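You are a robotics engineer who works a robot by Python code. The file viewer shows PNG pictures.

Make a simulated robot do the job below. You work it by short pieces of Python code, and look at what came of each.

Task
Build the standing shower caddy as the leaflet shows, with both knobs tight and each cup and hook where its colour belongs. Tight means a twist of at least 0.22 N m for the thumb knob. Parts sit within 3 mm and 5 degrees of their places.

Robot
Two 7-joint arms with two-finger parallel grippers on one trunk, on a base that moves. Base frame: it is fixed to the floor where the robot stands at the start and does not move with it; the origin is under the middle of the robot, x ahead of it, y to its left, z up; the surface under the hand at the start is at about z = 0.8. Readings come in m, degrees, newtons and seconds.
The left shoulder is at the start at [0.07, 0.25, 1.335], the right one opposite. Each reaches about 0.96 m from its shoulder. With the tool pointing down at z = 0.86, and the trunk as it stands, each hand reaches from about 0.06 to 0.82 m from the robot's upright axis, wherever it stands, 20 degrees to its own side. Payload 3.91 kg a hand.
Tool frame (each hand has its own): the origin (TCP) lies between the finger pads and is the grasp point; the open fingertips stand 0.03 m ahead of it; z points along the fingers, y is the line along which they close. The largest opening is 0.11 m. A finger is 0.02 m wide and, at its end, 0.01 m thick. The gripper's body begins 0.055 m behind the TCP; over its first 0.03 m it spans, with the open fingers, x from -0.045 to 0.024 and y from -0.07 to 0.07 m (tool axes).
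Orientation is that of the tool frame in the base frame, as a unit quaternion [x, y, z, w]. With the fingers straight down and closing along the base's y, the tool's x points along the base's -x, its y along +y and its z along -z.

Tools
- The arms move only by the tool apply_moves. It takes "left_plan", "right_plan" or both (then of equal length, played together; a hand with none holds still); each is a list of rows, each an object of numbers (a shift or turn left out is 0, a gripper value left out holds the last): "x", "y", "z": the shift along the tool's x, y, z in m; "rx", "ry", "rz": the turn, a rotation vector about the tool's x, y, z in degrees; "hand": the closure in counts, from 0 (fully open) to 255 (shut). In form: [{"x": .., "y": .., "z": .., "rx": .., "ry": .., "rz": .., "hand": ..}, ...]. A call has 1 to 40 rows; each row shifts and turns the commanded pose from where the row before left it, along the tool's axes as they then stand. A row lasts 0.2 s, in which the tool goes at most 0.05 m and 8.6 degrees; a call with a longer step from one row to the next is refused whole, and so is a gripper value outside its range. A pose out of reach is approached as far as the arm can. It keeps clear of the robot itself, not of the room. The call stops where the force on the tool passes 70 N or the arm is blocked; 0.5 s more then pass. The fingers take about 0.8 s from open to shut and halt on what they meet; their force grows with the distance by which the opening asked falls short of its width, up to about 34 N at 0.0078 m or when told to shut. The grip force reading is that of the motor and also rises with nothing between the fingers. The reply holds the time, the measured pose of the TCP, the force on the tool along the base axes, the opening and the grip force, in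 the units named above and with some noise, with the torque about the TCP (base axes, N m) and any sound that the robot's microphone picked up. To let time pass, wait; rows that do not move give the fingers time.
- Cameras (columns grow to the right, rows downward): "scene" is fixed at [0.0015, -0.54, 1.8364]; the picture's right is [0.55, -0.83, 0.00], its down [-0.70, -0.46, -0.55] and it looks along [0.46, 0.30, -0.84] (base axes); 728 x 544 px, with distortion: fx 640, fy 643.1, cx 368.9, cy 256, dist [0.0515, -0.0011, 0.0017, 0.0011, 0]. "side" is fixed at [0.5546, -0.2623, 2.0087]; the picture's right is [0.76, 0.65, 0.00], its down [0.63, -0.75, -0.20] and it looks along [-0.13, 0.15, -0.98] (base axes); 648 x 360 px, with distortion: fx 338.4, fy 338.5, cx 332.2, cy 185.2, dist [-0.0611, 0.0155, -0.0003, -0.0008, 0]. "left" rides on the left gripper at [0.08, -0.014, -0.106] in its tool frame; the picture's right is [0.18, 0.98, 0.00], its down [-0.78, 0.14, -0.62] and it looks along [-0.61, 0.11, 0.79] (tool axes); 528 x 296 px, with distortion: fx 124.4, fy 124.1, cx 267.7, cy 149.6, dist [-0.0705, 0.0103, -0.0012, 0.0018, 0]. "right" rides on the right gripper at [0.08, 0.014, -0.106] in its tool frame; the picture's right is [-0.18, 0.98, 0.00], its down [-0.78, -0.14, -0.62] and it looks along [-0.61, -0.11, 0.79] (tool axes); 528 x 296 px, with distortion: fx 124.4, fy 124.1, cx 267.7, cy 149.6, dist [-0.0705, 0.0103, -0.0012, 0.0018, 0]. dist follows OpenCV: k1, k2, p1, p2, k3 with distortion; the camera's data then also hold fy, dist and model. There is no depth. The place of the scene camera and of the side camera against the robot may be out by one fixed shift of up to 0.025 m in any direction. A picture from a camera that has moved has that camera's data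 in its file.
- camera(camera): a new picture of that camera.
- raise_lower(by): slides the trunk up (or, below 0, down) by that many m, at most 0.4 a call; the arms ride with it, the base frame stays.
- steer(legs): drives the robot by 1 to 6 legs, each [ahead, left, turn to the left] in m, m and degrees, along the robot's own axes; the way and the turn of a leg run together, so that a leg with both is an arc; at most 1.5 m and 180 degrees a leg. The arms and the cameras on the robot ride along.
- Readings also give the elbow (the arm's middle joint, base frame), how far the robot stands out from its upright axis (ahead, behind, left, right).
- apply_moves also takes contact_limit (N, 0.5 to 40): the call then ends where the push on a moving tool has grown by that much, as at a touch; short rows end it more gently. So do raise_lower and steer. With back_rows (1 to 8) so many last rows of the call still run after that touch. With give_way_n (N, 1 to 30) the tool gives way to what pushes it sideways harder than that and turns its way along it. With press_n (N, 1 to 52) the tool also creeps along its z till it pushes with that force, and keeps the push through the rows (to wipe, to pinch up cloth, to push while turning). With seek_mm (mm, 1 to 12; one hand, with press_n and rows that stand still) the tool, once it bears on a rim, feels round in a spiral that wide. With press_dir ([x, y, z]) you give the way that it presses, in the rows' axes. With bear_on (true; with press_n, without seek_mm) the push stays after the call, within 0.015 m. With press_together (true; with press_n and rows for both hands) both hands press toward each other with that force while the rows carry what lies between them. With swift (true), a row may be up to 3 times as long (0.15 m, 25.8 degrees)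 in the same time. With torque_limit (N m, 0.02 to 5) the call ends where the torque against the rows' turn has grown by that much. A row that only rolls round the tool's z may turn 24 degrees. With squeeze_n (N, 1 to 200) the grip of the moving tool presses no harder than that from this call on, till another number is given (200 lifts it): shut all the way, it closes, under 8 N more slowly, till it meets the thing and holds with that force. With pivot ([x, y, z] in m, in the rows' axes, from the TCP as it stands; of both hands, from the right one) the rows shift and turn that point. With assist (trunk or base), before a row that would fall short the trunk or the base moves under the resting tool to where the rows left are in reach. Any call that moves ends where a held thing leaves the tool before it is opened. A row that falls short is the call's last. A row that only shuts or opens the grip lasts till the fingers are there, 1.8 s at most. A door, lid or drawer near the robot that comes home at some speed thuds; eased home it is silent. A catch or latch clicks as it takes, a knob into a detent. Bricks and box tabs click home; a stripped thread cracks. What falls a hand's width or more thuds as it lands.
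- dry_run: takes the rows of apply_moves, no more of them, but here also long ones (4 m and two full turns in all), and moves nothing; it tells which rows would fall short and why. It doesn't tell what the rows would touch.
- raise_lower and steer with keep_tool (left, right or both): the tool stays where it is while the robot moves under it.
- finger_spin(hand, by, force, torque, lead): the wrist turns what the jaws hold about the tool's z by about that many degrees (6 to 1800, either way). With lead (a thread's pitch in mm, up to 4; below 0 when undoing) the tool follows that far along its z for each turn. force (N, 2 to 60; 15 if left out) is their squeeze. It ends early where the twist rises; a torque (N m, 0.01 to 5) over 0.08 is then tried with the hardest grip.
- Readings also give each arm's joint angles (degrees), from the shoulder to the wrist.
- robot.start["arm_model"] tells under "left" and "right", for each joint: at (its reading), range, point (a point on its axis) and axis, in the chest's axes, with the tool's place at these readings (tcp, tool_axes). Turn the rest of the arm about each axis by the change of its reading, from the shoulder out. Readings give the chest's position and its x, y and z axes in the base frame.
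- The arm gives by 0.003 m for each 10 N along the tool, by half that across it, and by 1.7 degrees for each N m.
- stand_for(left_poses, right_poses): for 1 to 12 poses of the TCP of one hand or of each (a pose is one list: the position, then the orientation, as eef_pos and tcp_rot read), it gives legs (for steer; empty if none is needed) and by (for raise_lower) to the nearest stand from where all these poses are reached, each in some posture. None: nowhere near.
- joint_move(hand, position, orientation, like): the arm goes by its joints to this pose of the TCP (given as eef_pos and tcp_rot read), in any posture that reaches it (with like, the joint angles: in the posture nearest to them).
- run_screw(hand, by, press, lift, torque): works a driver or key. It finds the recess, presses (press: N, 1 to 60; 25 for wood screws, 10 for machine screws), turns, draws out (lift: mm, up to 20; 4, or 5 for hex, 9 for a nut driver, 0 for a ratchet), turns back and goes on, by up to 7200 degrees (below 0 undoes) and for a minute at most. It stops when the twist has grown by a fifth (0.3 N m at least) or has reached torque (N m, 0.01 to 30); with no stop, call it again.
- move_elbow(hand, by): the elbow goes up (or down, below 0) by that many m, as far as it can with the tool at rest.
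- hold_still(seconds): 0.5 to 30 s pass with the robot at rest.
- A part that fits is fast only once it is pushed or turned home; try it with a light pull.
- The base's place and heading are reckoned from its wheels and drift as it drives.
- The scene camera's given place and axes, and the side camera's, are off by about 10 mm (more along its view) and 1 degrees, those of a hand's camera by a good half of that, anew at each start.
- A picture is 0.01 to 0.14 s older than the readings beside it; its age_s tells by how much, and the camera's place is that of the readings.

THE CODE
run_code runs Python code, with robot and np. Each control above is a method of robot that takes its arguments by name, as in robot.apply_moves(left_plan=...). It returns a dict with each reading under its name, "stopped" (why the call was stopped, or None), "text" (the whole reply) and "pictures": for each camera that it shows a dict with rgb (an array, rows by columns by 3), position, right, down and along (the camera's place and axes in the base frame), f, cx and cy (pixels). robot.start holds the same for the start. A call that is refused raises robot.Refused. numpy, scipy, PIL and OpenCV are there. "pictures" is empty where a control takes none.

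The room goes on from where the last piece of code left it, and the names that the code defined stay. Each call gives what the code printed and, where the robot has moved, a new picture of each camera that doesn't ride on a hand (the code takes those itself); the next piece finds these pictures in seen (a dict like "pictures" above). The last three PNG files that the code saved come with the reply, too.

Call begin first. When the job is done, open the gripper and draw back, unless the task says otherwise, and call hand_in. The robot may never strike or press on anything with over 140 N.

Request:
begin()

```text
The code runs in /workdir/runs/start0.
t: 0.0
left_eef_pos: [0.3995, 0.3635, 1.0221]
left_tcp_rot: [0.001, 1.0, 0.0, -0.001]
left_wrist_force: [0.2, 0.3, 0.1]
left_ft_torque: [-0.01, -0.02, -0.01]
left_width: 0.1101
left_gripper_force: 0.0
left_joint angles: [114.8, -23.5, 140.8, 129.7, -82.8, -45.1, -98.7]
left_elbow: [0.4134, 0.1002, 1.4776]
right_eef_pos: [0.6548, -0.0445, 1.0685]
right_tcp_rot: [0.0, 1.0, 0.0, 0.0]
right_wrist_force: [-0.1, -0.1, 0.2]
right_ft_torque: [0.01, 0.02, 0.03]
right_width: 0.1101
right_gripper_force: 0.2
right_joint angles: [76.4, 18.0, -80.5, 79.2, -103.8, 92.6, -120.2]
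right_elbow: [0.4472, -0.3554, 1.2468]
trunk travel left (down, up): [-0.77, 0.17]
robot x, y, heading: [0.0034, -0.0012, -0.3]
stands out: [0.708, 0.29, 0.432, 0.432]
chest position: [0.0051, 0.0003, 1.3346]
chest axes: [[1.0, 0.0, -0.0043], [0.0, 1.0, 0.0001], [0.0043, -0.0001, 1.0]]
at 0 s; pictures: scene, side
```

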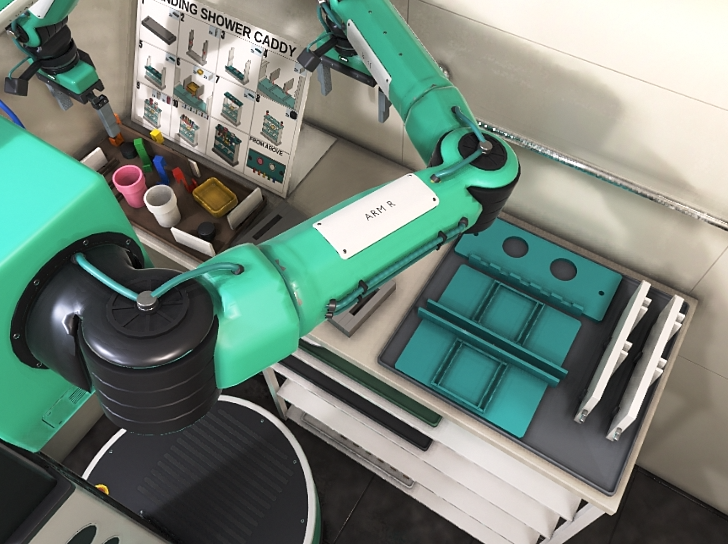

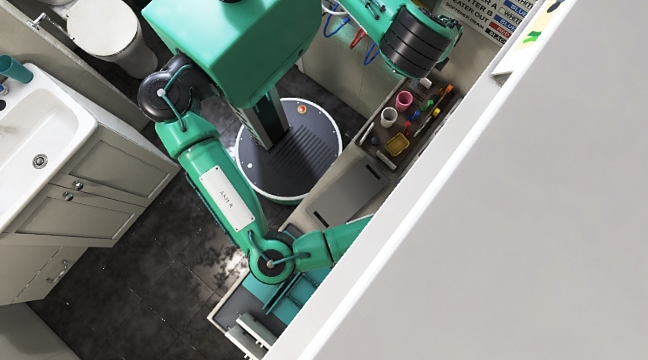

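```python
import numpy as np, cv2, os
from PIL import Image
print(os.getcwd())
print(robot.start.keys())
print(robot.start['arm_model'])
def save(p,name,scale=1,crop=None):
    im=p['rgb'] if isinstance(p,dict) else p
    if crop is not None:
        x0,y0,x1,y1=crop; im=im[y0:y1,x0:x1]
    im=cv2.resize(im,None,fx=scale,fy=scale,interpolation=cv2.INTER_CUBIC)
    Image.fromarray(im).save(name)
L=robot.camera(camera='left'); R=robot.camera(camera='right')
print(L['text']); print({k:v for k,v in L['pictures']['left'].items() if k!='rgb'})
save(L['pictures']['left'],'l.png',2.5);save(R['pictures']['right'],'r.png',2.5)
S=robot.camera(camera='scene')['pictures']['scene']
save(S,'s.png',5,(110,0,330,260))
```

```text
/workdir/runs/start0
dict_keys(['stopped', 'text', 't', 'left_eef_pos', 'left_tcp_rot', 'left_wrist_force', 'left_ft_torque', 'left_width', 'left_gripper_force', 'left_joint angles', 'left_elbow', 'right_eef_pos', 'right_tcp_rot', 'right_wrist_force', 'right_ft_torque', 'right_width', 'right_gripper_force', 'right_joint angles', 'right_elbow', 'trunk travel left (down, up)', 'robot x, y, heading', 'stands out', 'chest position', 'chest axes', 'pictures', 'arm_model'])
{'left': {'at': [114.79, -23.49, 140.85, 129.67, -82.76, -45.1, -98.74], 'range': [[-66.0, 170.0], [-23.0, 147.0], [-147.0, 147.0], [2.0, 144.0], [-164.0, 164.0], [-115.0, 115.0], [-172.0, 172.0]], 'point': [[0.0643, 0.1745, 0.0006], [0.0643, 0.2501, 0.0006], [0.164, 0.2023, 0.0472], [0.4078, 0.1023, 0.1439], [0.4155, 0.1864, 0.0586], [0.3898, 0.3626, -0.1192], [0.3902, 0.3626, -0.1742]], 'axis': [[0.0, -1.0, 0.0001], [-0.4231, 0.0001, 0.9061], [-0.831, 0.3986, -0.3881], [0.0129, 0.7113, 0.7028], [0.1024, -0.7001, 0.7067], [0.9883, 0.152, 0.0074], [-0.0075, 0.0, 1.0]], 'slides': [False, False, False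, False, False, False, False], 'tcp': [0.3912, 0.3626, -0.3092], 'tool_axes': [[-1.0, -0.0001, -0.0075], [-0.0001, 1.0, 0.0], [0.0075, 0.0, -1.0]]}, 'right': {'at': [76.44, 18.02, -80.47, 79.24, -103.81, 92.55, -120.19], 'range': [[-66.0, 170.0], [-23.0, 147.0], [-147.0, 147.0], [2.0, 144.0], [-164.0, 164.0], [-115.0, 115.0], [-172.0, 172.0]], 'point': [[0.0643, -0.1743, 0.0006], [0.0643, -0.2499, 0.0006], [0.1753, -0.287, -0.0256], [0.4411, -0.3549, -0.0851], [0.5175, -0.2622, -0.0841], [0.6438, -0.045, -0.072], [0.6442, -0.045, -0.127]], 'axis': [[0.0, -1.0, 0.0001], [-0.2303, -0.0001, -0.9731], [0.9254, -0.3094, -0.219], [0.1773, -0.1573, 0.9715], [0.502, 0.8635, 0.0482], [-0.8644, 0.5028, -0.0066], [0.0075, -0.0002, -1.0]], 'slides': [False, False, False, False, False, False, False], 'tcp': [0.6452, -0.045, -0.262], 'tool_axes': [[-1.0, 0.0, -0.0075], [0.0, 1.0, -0.0002], [0.0075, -0.0002, -1.0]]}}
taken
{'position': array([0.3199, 0.3478, 1.1265]), 'right': array([-1.781e-01,  9.840e-01,  6.000e-04]), 'down': array([0.7779, 0.1404, 0.6125]), 'along': array([ 0.6027,  0.1096, -0.7905]), 'f': 124.4, 'cx': 267.7, 'cy': 149.6, 'fy': 124.1, 'dist': array([-0.0705,  0.0103, -0.0012,  0.0018,  0.    ]), 'model': 'radial', 'age_s': 0.036}
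at 0 s; pictures: l.png, r.png, s.png
```

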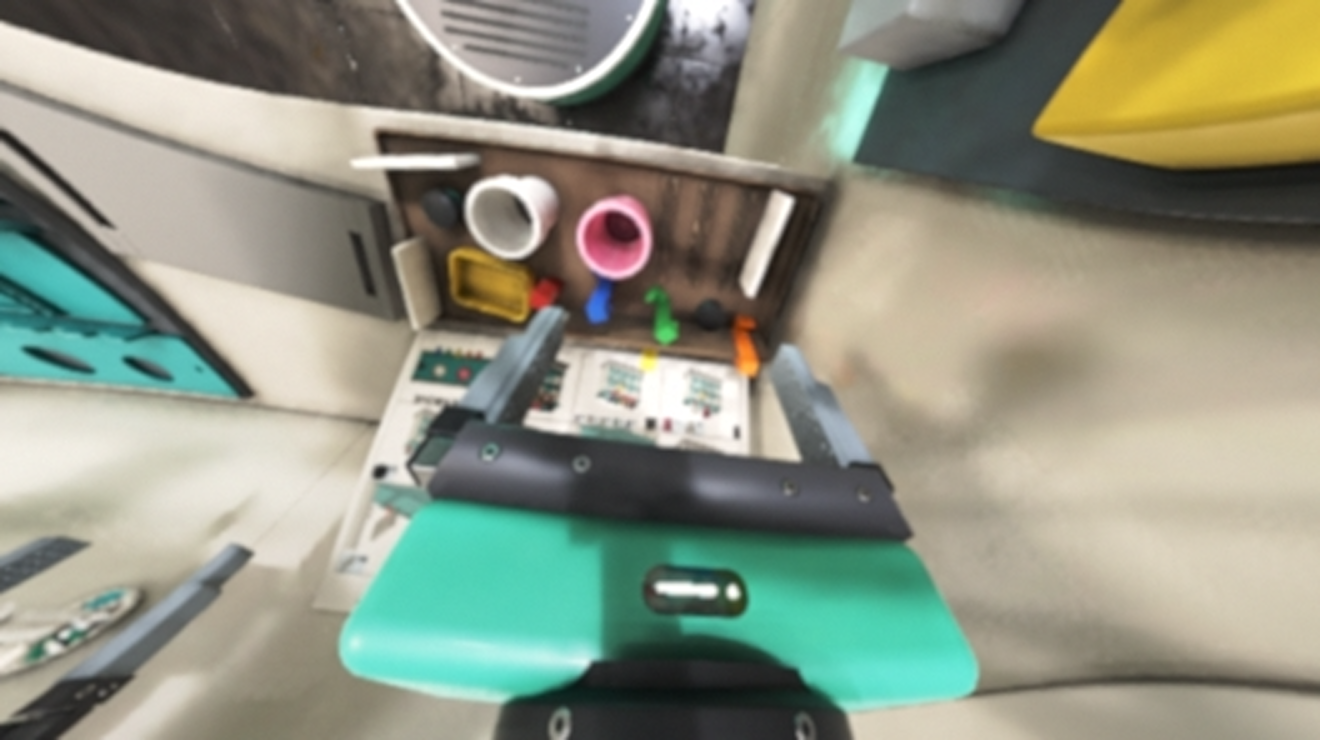

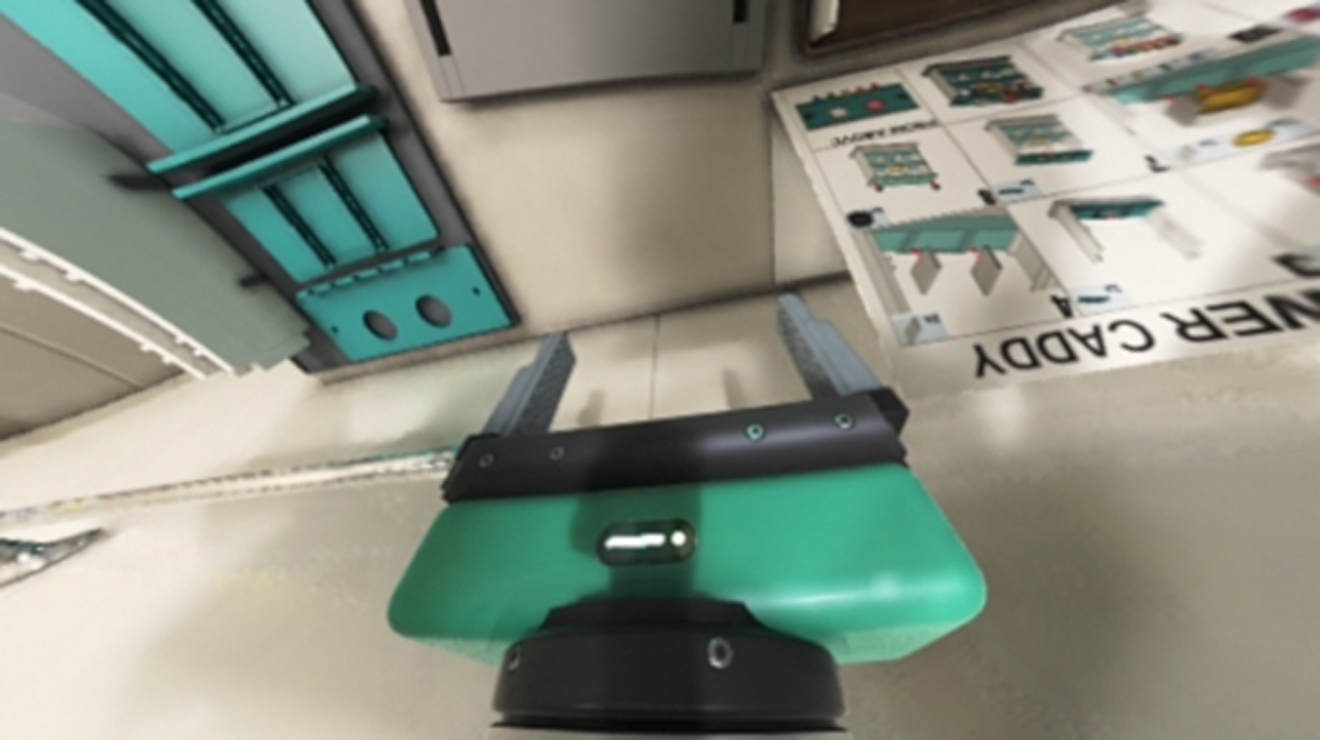

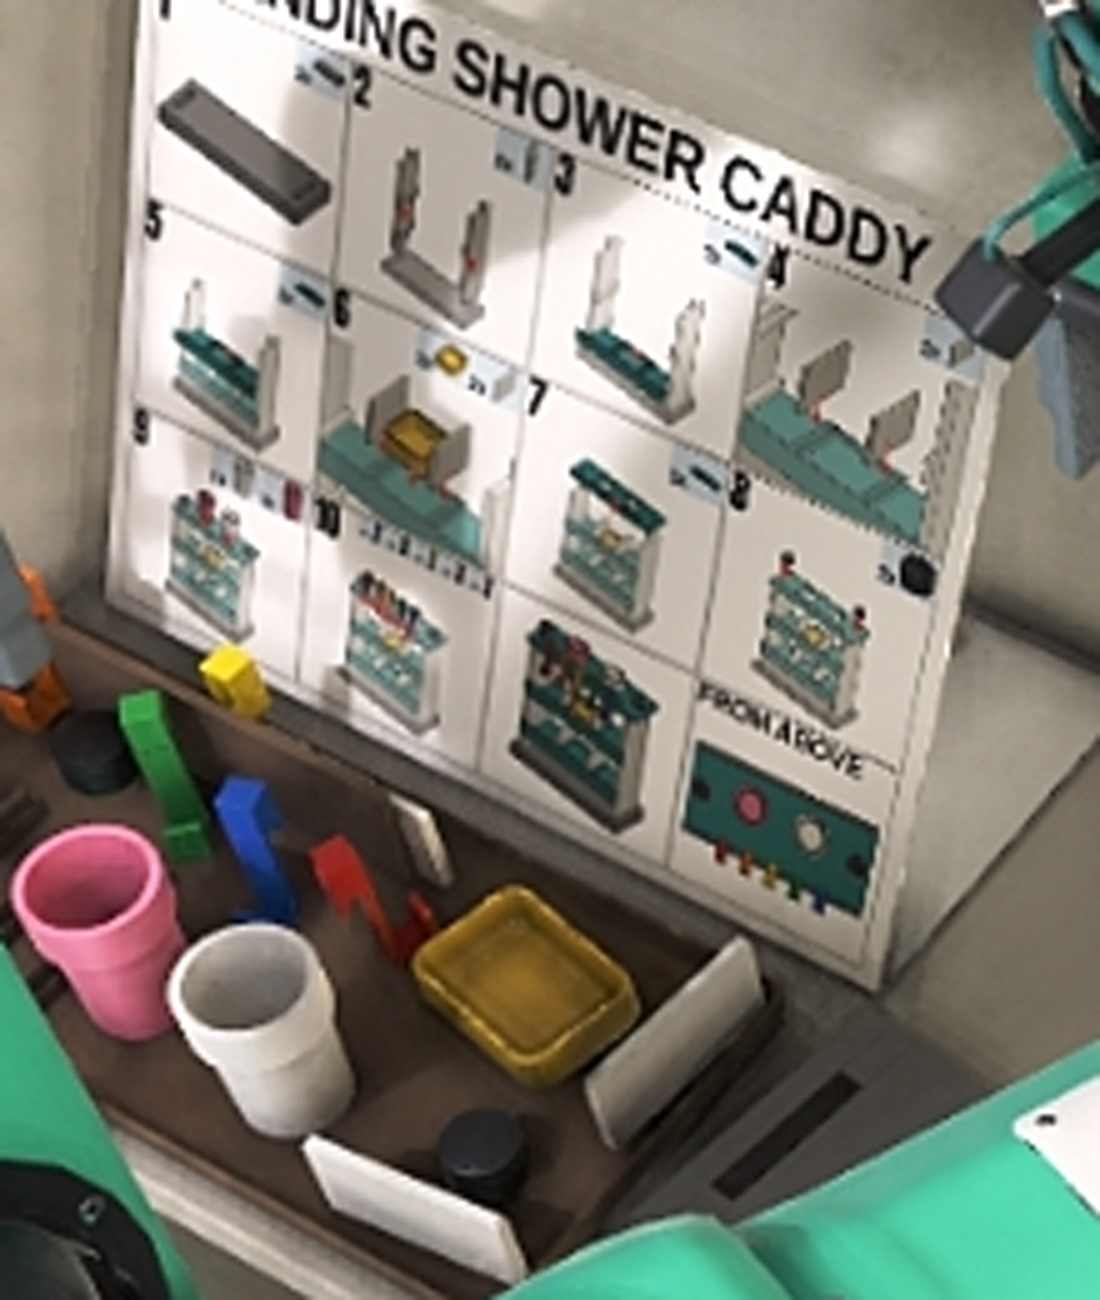

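```python
from scipy.spatial.transform import Rotation as Rot
import time
np.set_printoptions(precision=4,suppress=True,linewidth=160)
def proj(p,P):
    P=np.asarray(P,float); d=P-p['position']
    x=d@p['right']; y=d@p['down']; z=d@p['along']
    zz=np.where(z>1e-3,z,np.nan)
    x=x/zz;y=y/zz; k1,k2,p1,p2,k3=p.get('dist',[0]*5); r2=x*x+y*y
    rad=1+k1*r2+k2*r2**2+k3*r2**3
    xd=x*rad+2*p1*x*y+p2*(r2+2*x*x); yd=y*rad+p1*(r2+2*y*y)+2*p2*x*y
    return np.stack([p['f']*xd+p['cx'],p.get('fy',p['f'])*yd+p['cy']],-1)
def ray(p,u,v):
    xd=(u-p['cx'])/p['f']; yd=(v-p['cy'])/p.get('fy',p['f'])
    k1,k2,p1,p2,k3=p.get('dist',[0]*5); x,y=xd,yd
    for i in range(200):
        r2=x*x+y*y; rad=1+k1*r2+k2*r2**2+k3*r2**3
        x=0.5*x+0.5*(xd-2*p1*x*y-p2*(r2+2*x*x))/rad; y=0.5*y+0.5*(yd-p1*(r2+2*y*y)-2*p2*x*y)/rad
    d=x*p['right']+y*p['down']+p['along']; return d/np.linalg.norm(d)
def onz(p,u,v,z):
    d=ray(p,u,v); return p['position']+d*(z-p['position'][2])/d[2]
def onplane(p,u,v,P0,n):
    d=ray(p,u,v); n=np.array(n,float); return p['position']+d*((np.array(P0)-p['position'])@n)/(d@n)
def tri(obs):
    A=np.zeros((3,3));b=np.zeros(3)
    for p,u,v in obs:
        d=ray(p,u,v);M=np.eye(3)-np.outer(d,d);A+=M;b+=M@p['position']
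    X=np.linalg.solve(A,b)
    return X,[np.round(proj(p,X)-[u,v],1).tolist() for p,u,v in obs]
def warp(p,O,U,V,w,h,res):
    # plane image: pixel(i,j)= O+U*i*res+V*j*res
    ii,jj=np.meshgrid(np.arange(int(round(w/res))),np.arange(int(round(h/res))))
    P=np.array(O)+ii[...,None]*res*np.array(U)+jj[...,None]*res*np.array(V)
    uv=np.nan_to_num(proj(p,P),nan=-10).astype(np.float32)
    return cv2.remap(p['rgb'],uv[...,0],uv[...,1],cv2.INTER_CUBIC)
def top(p,z,x0,x1,y0,y1,res=0.001,grid=0.05,name=None):
    # up = +x, left = +y
    im=warp(p,[x1,y1,z],[0,-1,0],[-1,0,0],y1-y0,x1-x0,res).copy()
    if grid:
        ov=im.copy()
        for x in np.arange(np.ceil(x0/grid-1e-6)*grid,x1,grid):
            j=int(round((x1-x)/res)); cv2.line(ov,(0,j),(im.shape[1],j),(255,255,0),1); cv2.putText(im,'%.3f'%x,(2,j-2),0,0.4,(255,0,0),1);cv2.putText(ov,'%.3f'%x,(2,j-2),0,0.4,(255,0,0),1)
        for y in np.arange(np.ceil(y0/grid-1e-6)*grid,y1,grid):
            i=int(round((y1-y)/res)); cv2.line(ov,(i,0),(i,im.shape[0]),(255,255,0),1); cv2.putText(im,'%.3f'%y,(i+2,12),0,0.4,(255,0,0),1);cv2.putText(ov,'%.3f'%y,(i+2,12),0,0.4,(255,0,0),1)
        im=cv2.addWeighted(ov,0.35,im,0.65,0)
    if name: Image.fromarray(im).save(name)
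    return im
def cam(c): return robot.camera(camera=c)['pictures'][c]
S0=S; L0=L['pictures']['left']; R0=R['pictures']['right']; D0=cam('side')
top(S0,0.8,0.2,0.9,-0.8,0.55,0.001,name='a.png')
top(L0,0.8,0.2,0.9,-0.3,0.6,0.001,name='b.png')
top(R0,0.8,0.2,0.9,-0.8,0.3,0.001,name='c.png')
```

```text
at 0 s; pictures: a.png, b.png, c.png
```

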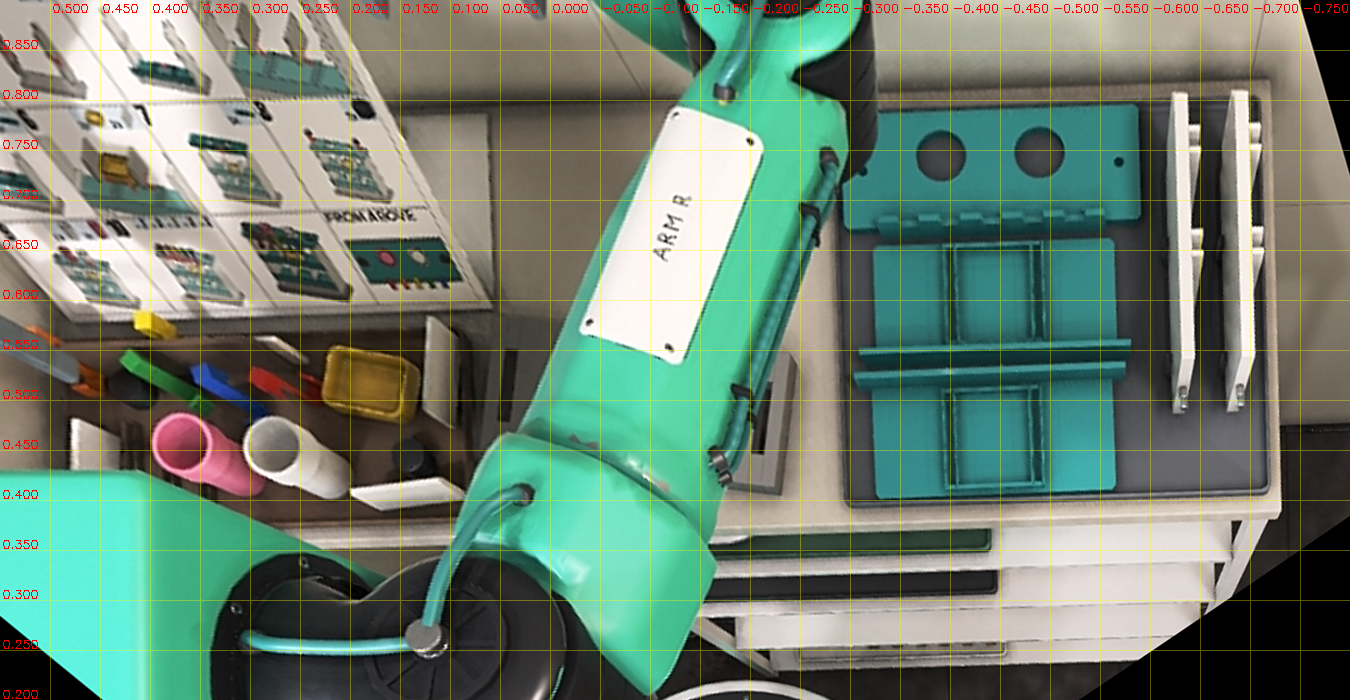

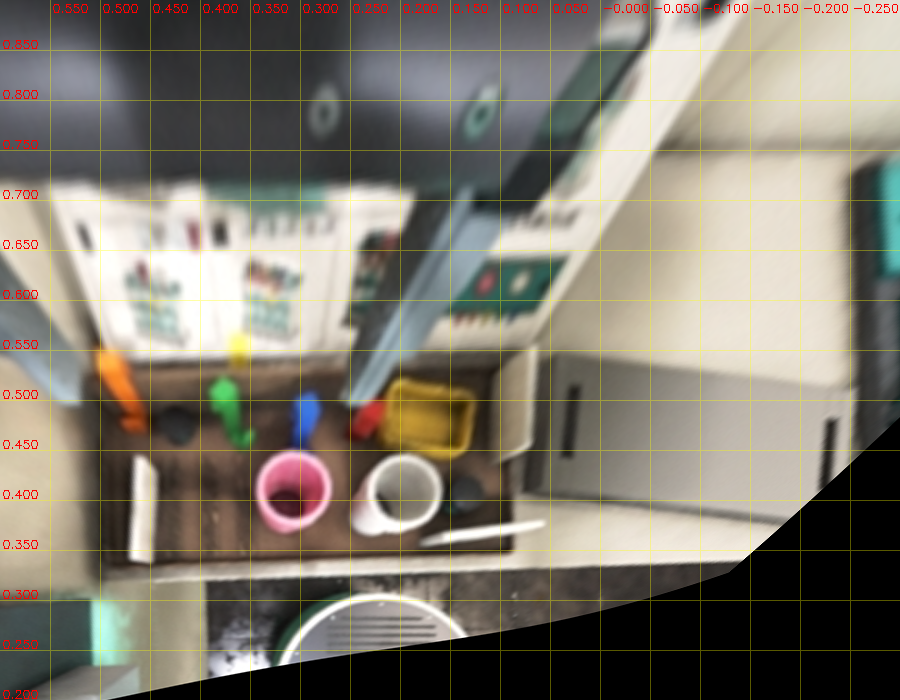

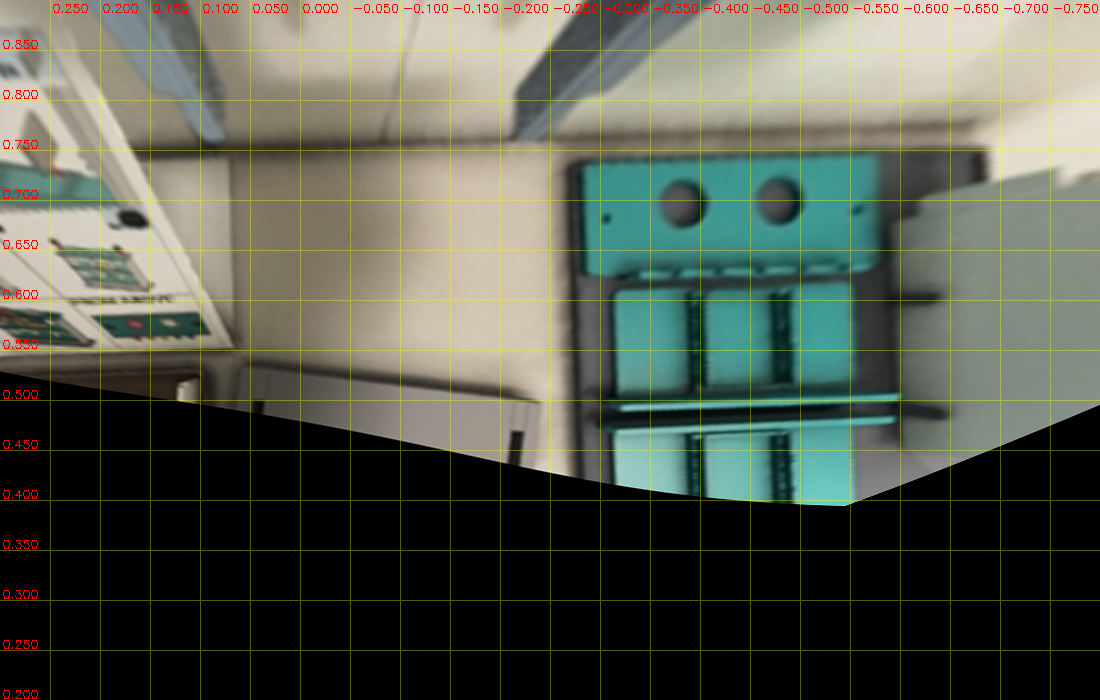

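```python
ST={'r':robot.start}
def upd(r):
    if 'left_eef_pos' in r: ST['r']=r
    return r
def pose(h):
    r=ST['r']; return np.array(r[h+'_eef_pos'],float),Rot.from_quat(r[h+'_tcp_rot'])
DOWN=Rot.from_quat([0,1,0,0])
def Rz(a): return Rot.from_euler('z',a,degrees=True)
def Ry(a): return Rot.from_euler('y',a,degrees=True)
def Rx(a): return Rot.from_euler('x',a,degrees=True)
def axes(z,x=None,y=None):
    z=np.array(z,float); z/=np.linalg.norm(z)
    if x is not None:
        x=np.array(x,float); x=x-z*(x@z); x/=np.linalg.norm(x); y=np.cross(z,x)
    else:
        y=np.array(y,float); y=y-z*(y@z); y/=np.linalg.norm(y); x=np.cross(y,z)
    return Rot.from_matrix(np.stack([x,y,z],1))
def rows_between(p0,R0,p1,R1,step=0.03,astep=6,ease=True):
    p0=np.array(p0,float);p1=np.array(p1,float)
    rv=(R0.inv()*R1).as_rotvec(); ang=np.degrees(np.linalg.norm(rv)); d=np.linalg.norm(p1-p0)
    n=max(1,int(np.ceil(max(d/step,ang/astep)-1e-6)))
    w=np.ones(n)
    if ease and n>=2: w=np.r_[0.35,0.65,np.ones(n-2),0.65,0.35]
    s=np.r_[0,np.cumsum(w)/w.sum()]
    rows=[]
    for i in range(len(w)):
        Ri=R0*Rot.from_rotvec(rv*s[i]); ds=s[i+1]-s[i]
        t=Ri.inv().apply((p1-p0)*ds); a=np.degrees(rv*ds)
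        rows.append(dict(x=float(t[0]),y=float(t[1]),z=float(t[2]),rx=float(a[0]),ry=float(a[1]),rz=float(a[2])))
    return rows
def brief(r,h):
    p,Rr=np.array(r[h+'_eef_pos']),Rot.from_quat(r[h+'_tcp_rot']); M=Rr.as_matrix()
    print(h,'t',r['t'],'p',p,'z',np.round(M[:,2],3),'x',np.round(M[:,0],3),'F',r[h+'_wrist_force'],'T',r[h+'_ft_torque'],'w',r[h+'_width'],'g',r[h+'_gripper_force'],'stop:',r['stopped'])
    std=('t:','left_','right_','trunk travel','robot x','stands out','chest ')
    ex=[l for l in r['text'].split('\n') if l.strip() and not l.startswith(std)]
    if ex: print('   >>',' | '.join(ex))
def run(h,rows,quiet=False,**kw):
    for i in range(0,len(rows),40):
        r=upd(robot.apply_moves(**{h+'_plan':rows[i:i+40]},**kw))
        if r['stopped']: break
    if not quiet or r['stopped']: brief(r,h)
    return r
def path_rows(h,wps,step=0.03,astep=6,ease=True):
    p,Rr=pose(h); rows=[]
    for q,Q in wps:
        q=p if q is None else np.array(q,float); Q=Rr if Q is None else Q
        rows+=rows_between(p,Rr,q,Q,step,astep,ease); p,Rr=q,Q
    return rows
def go(h,p=None,Q=None,step=0.03,astep=6,quiet=False,**kw):
    return run(h,path_rows(h,[(p,Q)],step,astep),quiet,**kw)
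def dry(h,wps):
    rows=path_rows(h,wps,0.15,25,False)
    r=robot.dry_run(**{h+'_plan':rows}); print(r['text']); return r
def joints(h): print(h,ST['r'][h+'_joint angles'],'elbow',ST['r'][h+'_elbow'])
dry('right',[([0.5,-0.045,1.12],DOWN)])
r=go('right',[0.5,-0.045,1.12],DOWN); joints('right'); print(r['pictures'].keys())
R1=cam('right'); save(R1,'r.png',2.5)
```

```text
every row is in reach
right t 2.6 p [ 0.499  -0.046   1.1194] z [ 0.  0. -1.] x [-1.  0.  0.] F [0.5, 0.2, 0.2] T [0.0, 0.02, -0.02] w 0.1101 g 0.0 stop: None
   >> right joints allow a turn about the tool's z of: [270.0, -70.0]
right [76.9, 25.8, -78.6, 110.8, -99.3, 99.3, -96.9] elbow [0.4302, -0.4059, 1.2567]
dict_keys([])
at 3 s; pictures: scene, side, r.png
```

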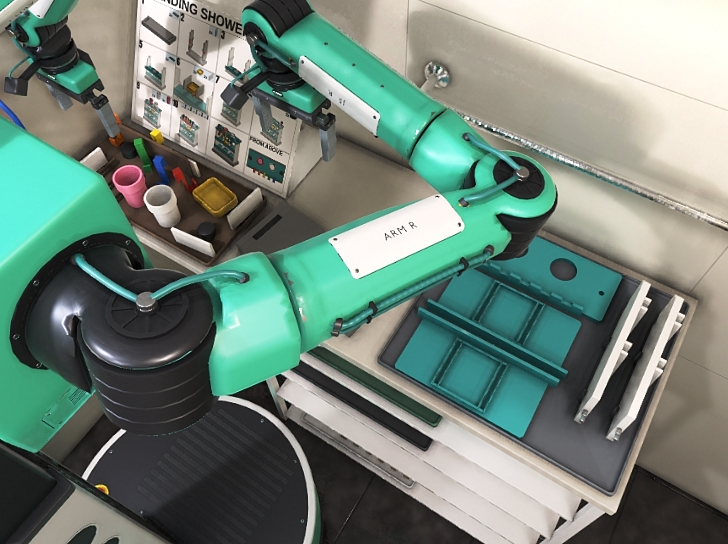

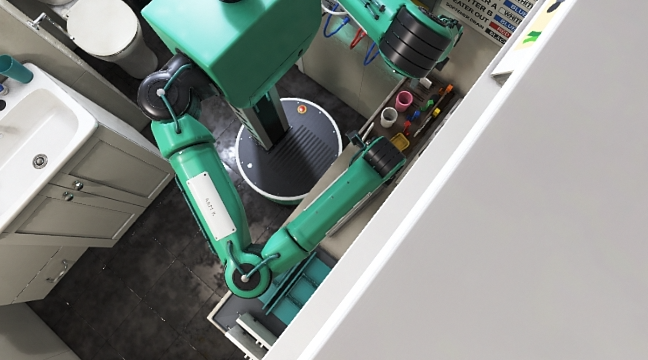

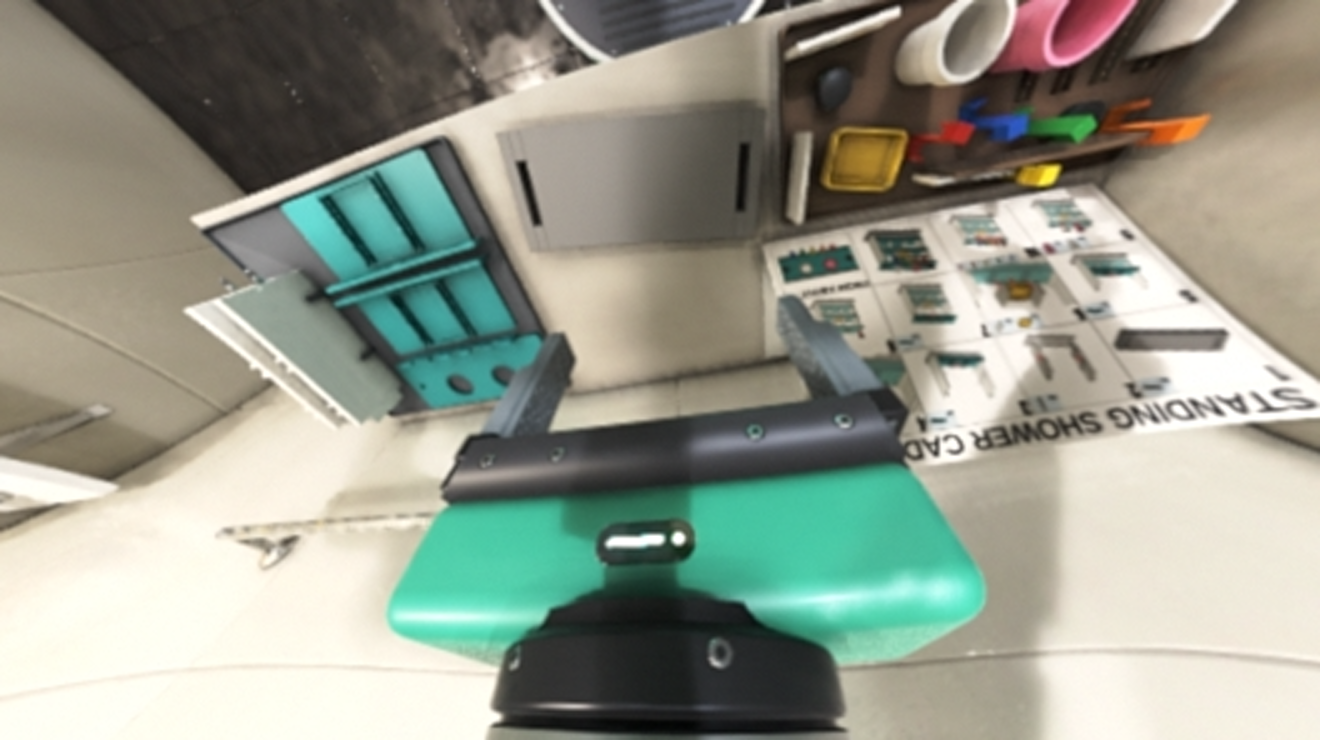

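```python
def px(p,U,V,s=2.5,o=(0,0)): return (p,(U+.5)/s-.5+o[0],(V+.5)/s-.5+o[1])
print('BR',tri([px(R0,772,90),px(R1,763,243),px(L0,415,333)]))
print('BR S',onz(*px(S0,880,990,5,(110,0)),0.8))
print('pink dot',tri([px(R0,876,105),px(R1,831,263),px(L0,464,373)]))
print('BL',tri([px(R1,1098,185),px(S0,105,605,5,(110,0))]))
print('C of caddy',tri([px(R0,1128,338),px(R1,963,447),px(S0,748,183,5,(110,0))]))
print('base corner',tri([px(R0,443,100),px(R1,530,251)]),tri([px(R0,762,70),px(R1,755,238),px(L0,398,320)]))
for z in [0.8,1.4,1.6,1.8]:
    print(z,[onz(D0,u,v,z) for u,v in [(272,358),(490,72),(320,358),(505,80)]])
FW=axes([1,0,0],x=[0,0,1])
FD=axes([1,0,0],x=[0,0,-1])
dry('right',[([0.5,-0.045,1.12],FD)])
dry('right',[([0.5,-0.045,1.12],axes([0.6,0.8,0],x=[0,0,-1]))])
dry('right',[([0.5,-0.045,1.12],axes([0.6,0.8,0],x=[0,0,1]))])
```

```text
BR (array([0.5516, 0.0688, 0.8053]), [[0.8, -0.2], [0.0, 1.4], [-0.5, -1.5]])
BR S [0.5938 0.0567 0.8   ]
pink dot (array([0.5763, 0.145 , 0.8418]), [[0.1, -0.3], [0.1, 0.7], [-0.0, -0.5]])
BL (array([0.5104, 0.3608, 0.9138]), [[1.4, 0.7], [0.3, 1.6]])
C of caddy (array([0.7052, 0.1967, 1.0475]), [[-3.6, 7.9], [-5.1, 4.0], [-11.6, 6.4]])
base corner (array([ 0.4996, -0.2328,  0.8091]), [[-0.3, 0.1], [0.2, -0.1]]) (array([0.5371, 0.0573, 0.8108]), [[0.2, 0.3], [-0.0, -0.1], [-0.1, -0.1]])
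0.8 [array([ 0.6253, -0.6571,  0.8   ]), array([0.5782, 0.6837, 0.8   ]), array([ 0.7476, -0.5522,  0.8   ]), array([0.6441, 0.695 , 0.8   ])]
1.4 [array([ 0.5902, -0.4611,  1.4   ]), array([0.5665, 0.2141, 1.4   ]), array([ 0.6518, -0.4083,  1.4   ]), array([0.5997, 0.2198, 1.4   ])]
1.6 [array([ 0.5785, -0.3958,  1.6   ]), array([0.5626, 0.0576, 1.6   ]), array([ 0.6198, -0.3603,  1.6   ]), array([0.5849, 0.0614, 1.6   ])]
1.8 [array([ 0.5668, -0.3305,  1.8   ]), array([ 0.5587, -0.099 ,  1.8   ]), array([ 0.5879, -0.3124,  1.8   ]), array([ 0.5701, -0.097 ,  1.8   ])]
every row is in reach
every row is in reach
every row is in reach
at 3 s; pictures: scene, side
```

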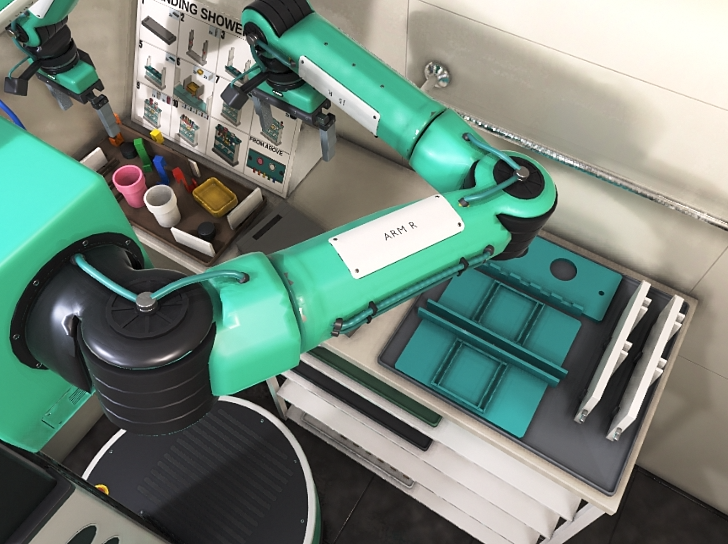

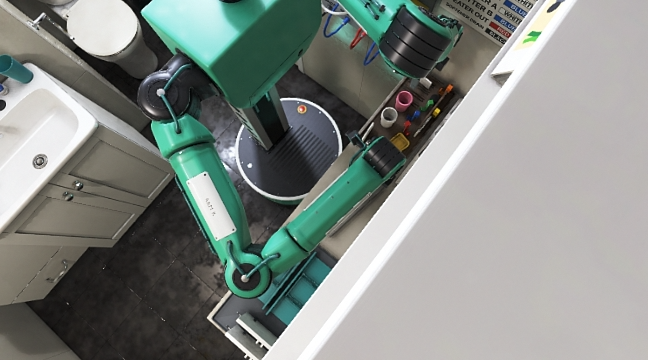

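```python
r=go('right',[0.5,-0.045,1.15],FD); joints('right')
R2=cam('right'); save(R2,'r.png',2.5)
r=go('right',[0.5,-0.045,1.25],axes([1,0,0.4],x=[0,0,-1])); joints('right')
R3=cam('right'); save(R3,'r2.png',2.5)
```

```text
right t 5.3 p [ 0.4993 -0.0453  1.1367] z [ 0.785  0.004 -0.62 ] x [-0.62   0.002 -0.785] F [-0.9, 0.0, -1.0] T [-0.04, 0.03, -0.02] w 0.1101 g 0.1 stop: stopped in row 12 (right hand): the arm was blocked; the commanded pose is now the measured one
   >> right joints allow a turn about the tool's z of: [260.0, -150.0] | the left upper arm leant on something, up to 74 N | hardest press of base, trunk or arm so far: 71 N | stops so far: 1 | stopped in row 12 (right hand): the arm was blocked; the commanded pose is now the measured one
right [85.4, 25.1, -99.9, 132.0, -150.6, 100.1, -74.1] elbow [0.4388, -0.4012, 1.2974]
right t 6.0 p [ 0.5009 -0.0462  1.1367] z [ 0.792  0.003 -0.611] x [-0.611  0.004 -0.792] F [-0.9, -0.2, -0.8] T [0.01, 0.01, 0.01] w 0.1101 g 0.0 stop: stopped in row 2 (left hand): the arm was blocked (upper arm on the robot's body); the commanded pose is now the measured one
   >> right joints allow a turn about the tool's z of: [260.0, -150.0] | the left upper arm leant on something, up to 80 N | hardest press of base, trunk or arm so far: 78 N | stops so far: 2 | stopped in row 2 (left hand): the arm was blocked (upper arm on the robot's body); the commanded pose is now the measured one
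right [85.7, 24.9, -101.0, 132.0, -151.6, 99.8, -73.1] elbow [0.4408, -0.4004, 1.298]
at 6 s; hardest press of base, trunk or arm so far: 78 N; pictures: scene, side, r.png, r2.png
```

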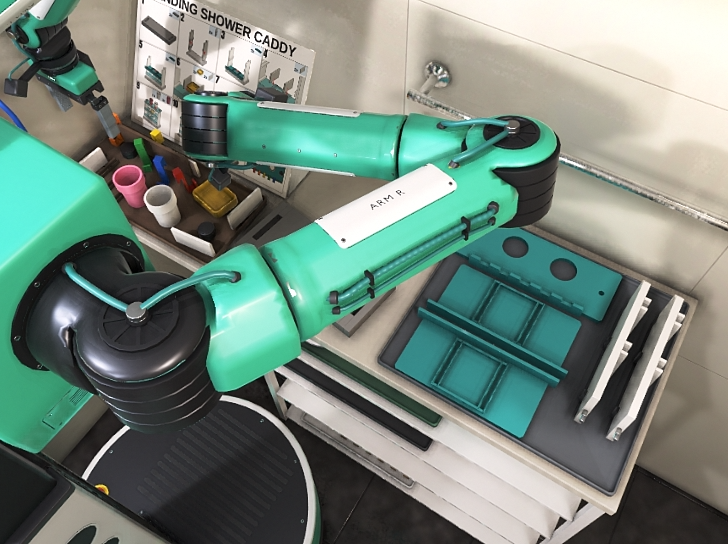

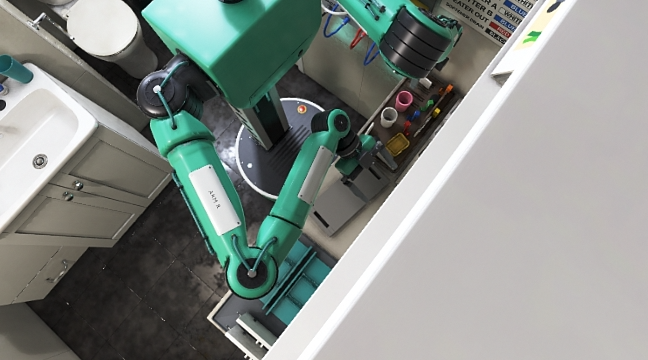

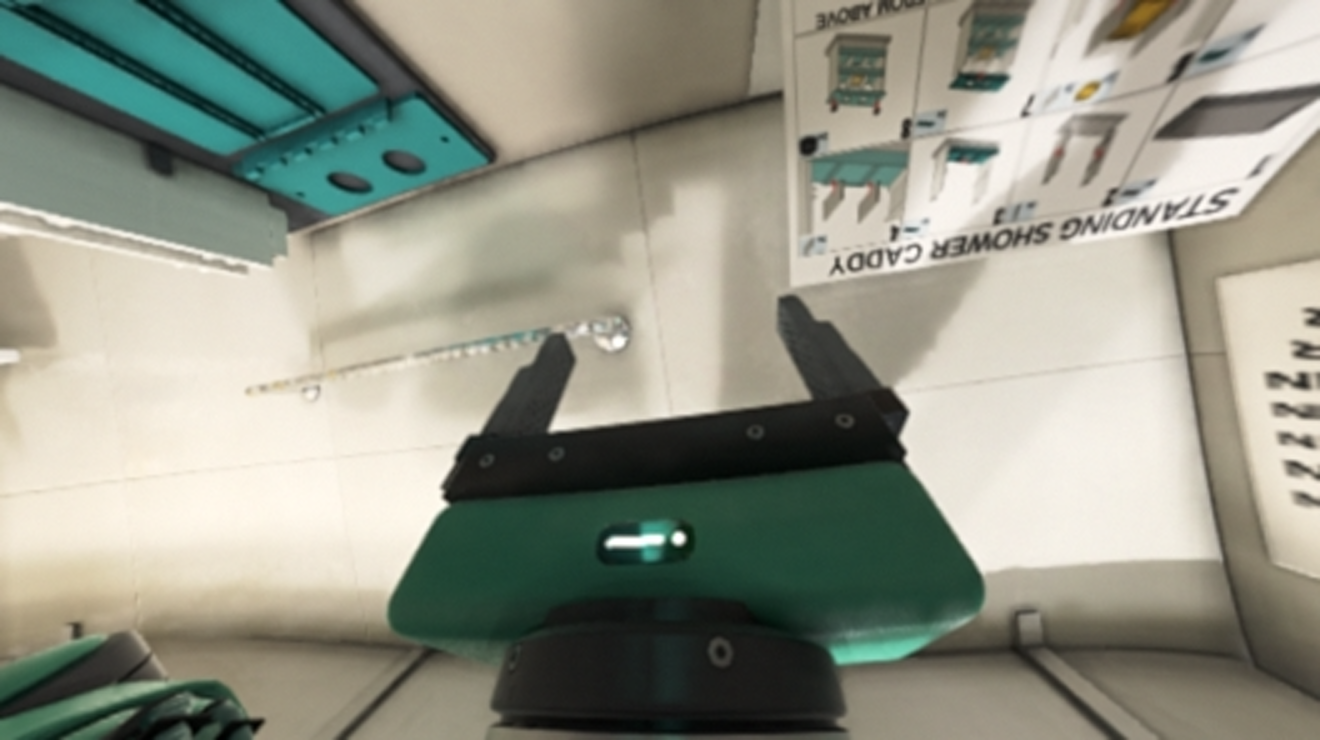

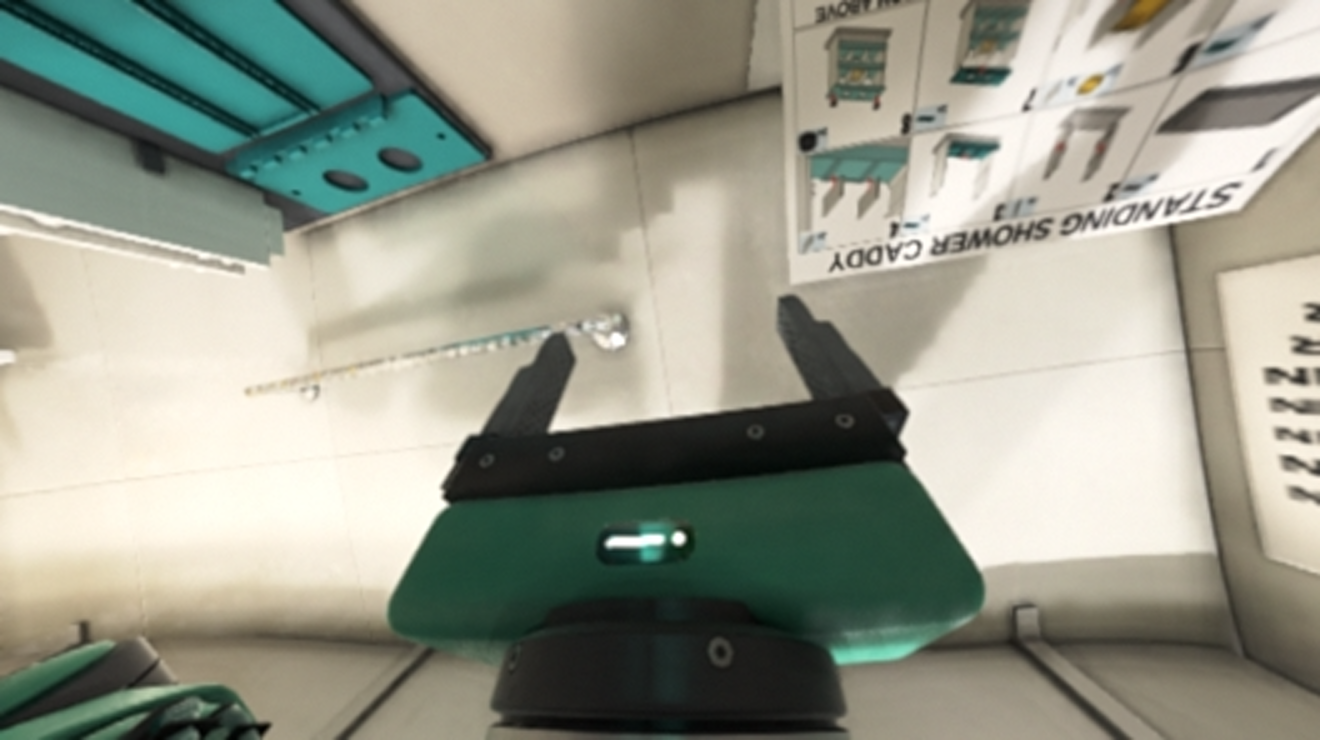

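```python
print(r['text'])
class Stop(Exception): pass
def run(h,rows,quiet=False,ok=False,**kw):
    for i in range(0,len(rows),40):
        r=upd(robot.apply_moves(**{h+'_plan':rows[i:i+40]},**kw))
        if r['stopped']: break
    if not quiet or r['stopped']: brief(r,h)
    if 'leant' in r['text']: raise Stop('lean')
    if r['stopped'] and not ok and 'contact_limit' not in kw and 'torque_limit' not in kw: raise Stop(r['stopped'])
    return r
AM=robot.start['arm_model']
def fk(h,q,chest=None):
    m=AM[h]; Rr=np.eye(3); t=np.zeros(3); pts=[]; axs=[]
    for i in range(7):
        a=np.array(m['axis'][i]); a=a/np.linalg.norm(a); c=np.array(m['point'][i])
        pts.append(Rr@c+t); axs.append(Rr@a)
        Ri=Rot.from_rotvec(a*np.radians(q[i]-m['at'][i])).as_matrix()
        t=t+Rr@(c-Ri@c); Rr=Rr@Ri
    p=Rr@np.array(m['tcp'])+t; M=Rr@np.array(m['tool_axes']).T
    if chest is None: chest=(np.array(ST['r']['chest position']),np.array(ST['r']['chest axes']).T)
    c,C=chest
    return C@p+c, C@M, np.array(pts)@C.T+c, np.array(axs)@C.T
for h in ['left','right']:
    p,M,pts,ax=fk(h,ST['r'][h+'_joint angles']); print(h,p,ST['r'][h+'_eef_pos']); print(M); print(pts)
for U,V in [(1100,652),(1250,665),(300,640),(1100,565),(1200,355)]:
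    print(U,V,onplane(*px(R2,U,V),[0.76,0,0],[1,0,0]))
print('leaflet TR',tri([px(R2,792,285),px(R0,905,405)]),tri([px(R2,938,253),px(R0,1128,338),px(R1,963,447)]))
print('S of standing',tri([px(R2,1222,203),px(R1,1295,405)]))
print('rail post', onplane(*px(R2,612,333),[0.76,0,0],[1,0,0]), onplane(*px(R2,310,392),[0.76,0,0],[1,0,0]),tri([px(R2,247,391),px(R1,220,533)]))
print('corner line', onplane(*px(R2,1170,232),[0.76,0,0],[1,0,0]))
```

```text
t: 6.0
left_eef_pos: [0.3997, 0.3624, 1.0206]
left_tcp_rot: [0.001, 1.0, 0.0, -0.002]
left_wrist_force: [0.3, -0.8, 0.6]
left_ft_torque: [-0.06, 0.01, -0.03]
left_width: 0.1101
left_gripper_force: 0.1
left_joint angles: [114.7, -23.4, 140.8, 129.6, -82.9, -45.1, -98.7]
left_elbow: [0.4157, 0.1024, 1.4729]
right_eef_pos: [0.5009, -0.0462, 1.1367]
right_tcp_rot: [0.001, 0.897, 0.002, 0.441]
right_wrist_force: [-0.9, -0.2, -0.8]
right_ft_torque: [0.01, 0.01, 0.01]
right_width: 0.1101
right_gripper_force: 0.0
right_joint angles: [85.7, 24.9, -101.0, 132.0, -151.6, 99.8, -73.1]
right_elbow: [0.4408, -0.4004, 1.298]
right joints allow a turn about the tool's z of: [260.0, -150.0]
the left upper arm leant on something, up to 80 N
trunk travel left (down, up): [-0.763, 0.177]
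robot x, y, heading: [0.0034, -0.0012, -0.3]
stands out: [0.529, 0.29, 0.433, 0.473]
chest position: [0.005, -0.0022, 1.3331]
chest axes: [[1.0, 0.0, -0.0039], [0.0, 1.0, 0.0004], [0.0039, -0.0004, 1.0]]
hardest press of base, trunk or arm so far: 78 N
stops so far: 2
stopped in row 2 (left hand): the arm was blocked (upper arm on the robot's body); the commanded pose is now the measured one
left [0.3947 0.3611 1.0221] [0.3997, 0.3624, 1.0206]
[[-1.      0.      0.0015]
 [ 0.      1.      0.0002]
 [-0.0015  0.0002 -1.    ]]
[[0.0693 0.1723 1.3335]
 [0.0693 0.2479 1.3335]
 [0.1693 0.2003 1.3796]
 [0.4138 0.1006 1.475 ]
 [0.4211 0.1848 1.3897]
 [0.3944 0.361  1.2121]
 [0.3945 0.3611 1.1571]]
right [ 0.4943 -0.0473  1.1385] [0.5009, -0.0462, 1.1367]
[[-0.6075 -0.0001  0.7943]
 [ 0.0044  1.      0.0035]
 [-0.7943  0.0056 -0.6075]]
[[ 0.0693 -0.1765  1.3334]
 [ 0.0693 -0.2521  1.3333]
 [ 0.1778 -0.3026  1.3253]
 [ 0.439  -0.4027  1.3019]
 [ 0.4211 -0.2853  1.2838]
 [ 0.3433 -0.048   1.2539]
 [ 0.387  -0.0478  1.2205]]
1100 652 [0.76   0.4015 1.5492]
1250 665 [0.76   0.5317 1.5567]
300 640 [ 0.76   -0.7754  1.4963]
1100 565 [0.76   0.4151 1.4413]
1200 355 [0.76   0.5507 1.2007]
leaflet TR (array([0.7083, 0.074 , 1.0569]), [[-0.2, -0.1], [0.4, 0.1]]) (array([0.6991, 0.2147, 1.0428]), [[-4.3, -1.7], [9.8, 0.4], [1.8, -0.1]])
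S of standing (array([0.6857, 0.4726, 1.0485]), [[-0.5, 0.0], [0.8, -0.0]])
rail post [ 0.76   -0.1431  1.0686] [ 0.76   -0.6673  1.0786] (array([ 0.6882, -0.6736,  1.0735]), [[-0.6, 0.3], [0.8, -0.1]])
corner line [0.76   0.5416 1.0503]
at 6 s; hardest press of base, trunk or arm so far: 78 N; pictures: none, as the robot has not moved
```

```python
def jac(h,q,chest=None):
    p,M,pts,ax=fk(h,q,chest)
    J=np.zeros((6,7))
    for i in range(7):
        J[:3,i]=np.cross(ax[i],p-pts[i]); J[3:,i]=ax[i]
    return p,M,pts,J
def ik(h,P,Q,q0,chest=None,it=60,lim=False):
    q=np.array(q0,float); rg=np.array(AM[h]['range'])
    for k in range(it):
        p,M,pts,J=jac(h,q,chest)
        e=np.r_[P-p,(Q*Rot.from_matrix(M).inv()).as_rotvec()]
        if np.linalg.norm(e)<1e-5: break
        dq=J.T@np.linalg.solve(J@J.T+1e-4*np.eye(6),e)
        m=np.abs(dq).max()
        if m>0.3: dq*=0.3/m
        q+=np.degrees(dq)
        if lim: q=np.clip(q,rg[:,0],rg[:,1])
    return q,np.linalg.norm(e)
def manifold(h,P,Q,q0,chest=None,n=120,st=5,sgn=1):
    q,e=ik(h,P,Q,q0,chest); out=[]; prev=None
    for k in range(n):
        p,M,pts,J=jac(h,q,chest); out.append((q.copy(),pts))
        nv=np.linalg.svd(J)[2][-1]
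        if prev is None: nv=nv*np.sign(nv[2])*sgn
        elif nv@prev<0: nv=-nv
        prev=nv; q,e=ik(h,P,Q,q+st*nv,chest)
    return out
def margin(h,q):
    rg=np.array(AM[h]['range']); return np.minimum(q-rg[:,0],rg[:,1]-q).min()
q=ST['r']['left_joint angles']; p,M,_,_=fk('left',q)
for qq,pts in manifold('left',p,Rot.from_matrix(M),q,n=30,st=10,sgn=-1):
    print(np.round(qq),np.round(pts[3],3),round(margin('left',qq)))
save(cam('side'),'a.png',4,(280,0,560,200))
```

```text
[115. -23. 141. 130. -83. -45. -99.] [0.414 0.101 1.475] 0
[111. -28. 136. 130. -81. -51. -98.] [0.412 0.075 1.447] -5
[106. -31. 131. 130. -80. -57. -96.] [0.409 0.053 1.417] -8
[101. -35. 125. 130. -78. -62. -95.] [0.404 0.035 1.388] -12
[ 96. -37. 119. 130. -77. -68. -94.] [0.398 0.02  1.358] -14
[ 90. -39. 113. 130. -75. -73. -93.] [0.391 0.009 1.328] -16
[ 85. -41. 107. 130. -74. -77. -91.] [0.383 0.001 1.299] -18
[ 79. -42. 100. 130. -72. -82. -90.] [ 0.374 -0.004  1.271] -19
[ 73. -42.  94. 130. -71. -86. -88.] [ 0.365 -0.007  1.243] -19
[ 67. -42.  88. 130. -69. -91. -87.] [ 0.354 -0.007  1.215] -19
[ 61. -42.  81. 130. -67. -95. -85.] [ 0.343 -0.005  1.188] -19
[ 56. -41.  75. 130. -65. -99. -83.] [ 0.332 -0.001  1.161] -18
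[  50.  -40.   69.  130.  -63. -104.  -81.] [0.319 0.007 1.134] -17
[  45.  -38.   63.  130.  -60. -108.  -78.] [0.306 0.017 1.108] -15
[  40.  -35.   57.  130.  -57. -112.  -76.] [0.292 0.03  1.082] -12
[  35.  -33.   52.  130.  -54. -116.  -72.] [0.277 0.045 1.058] -10
[  31.  -29.   47.  130.  -50. -121.  -69.] [0.262 0.064 1.035] -6
[  27.  -26.   42.  130.  -46. -125.  -64.] [0.247 0.085 1.014] -10
[  23.  -22.   38.  130.  -41. -128.  -60.] [0.232 0.108 0.995] -13
[  20.  -18.   34.  130.  -36. -131.  -55.] [0.218 0.132 0.98 ] -16
[  18.  -15.   31.  130.  -30. -134.  -49.] [0.205 0.157 0.968] -19
[  16.  -11.   28.  130.  -24. -136.  -43.] [0.193 0.181 0.958] -21
[  14.   -7.   26.  130.  -18. -138.  -37.] [0.182 0.206 0.951] -23
[  12.   -4.   23.  130.  -12. -139.  -31.] [0.171 0.231 0.947] -24
[  11.   -0.   21.  130.   -6. -139.  -25.] [0.162 0.255 0.944] -24
[   9.    4.   19.  130.    1. -140.  -19.] [0.153 0.279 0.943] -25
[   8.    7.   17.  130.    7. -139.  -12.] [0.145 0.304 0.944] -24
[   7.   11.   15.  130.   13. -139.   -6.] [0.137 0.329 0.947] -24
[   6.   15.   13.  130.   20. -137.    0.] [0.13  0.355 0.953] -22
[   5.   19.   10.  130.   26. -136.    6.] [0.124 0.382 0.96 ] -21
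at 6 s; hardest press of base, trunk or arm so far: 78 N; pictures: a.png
```

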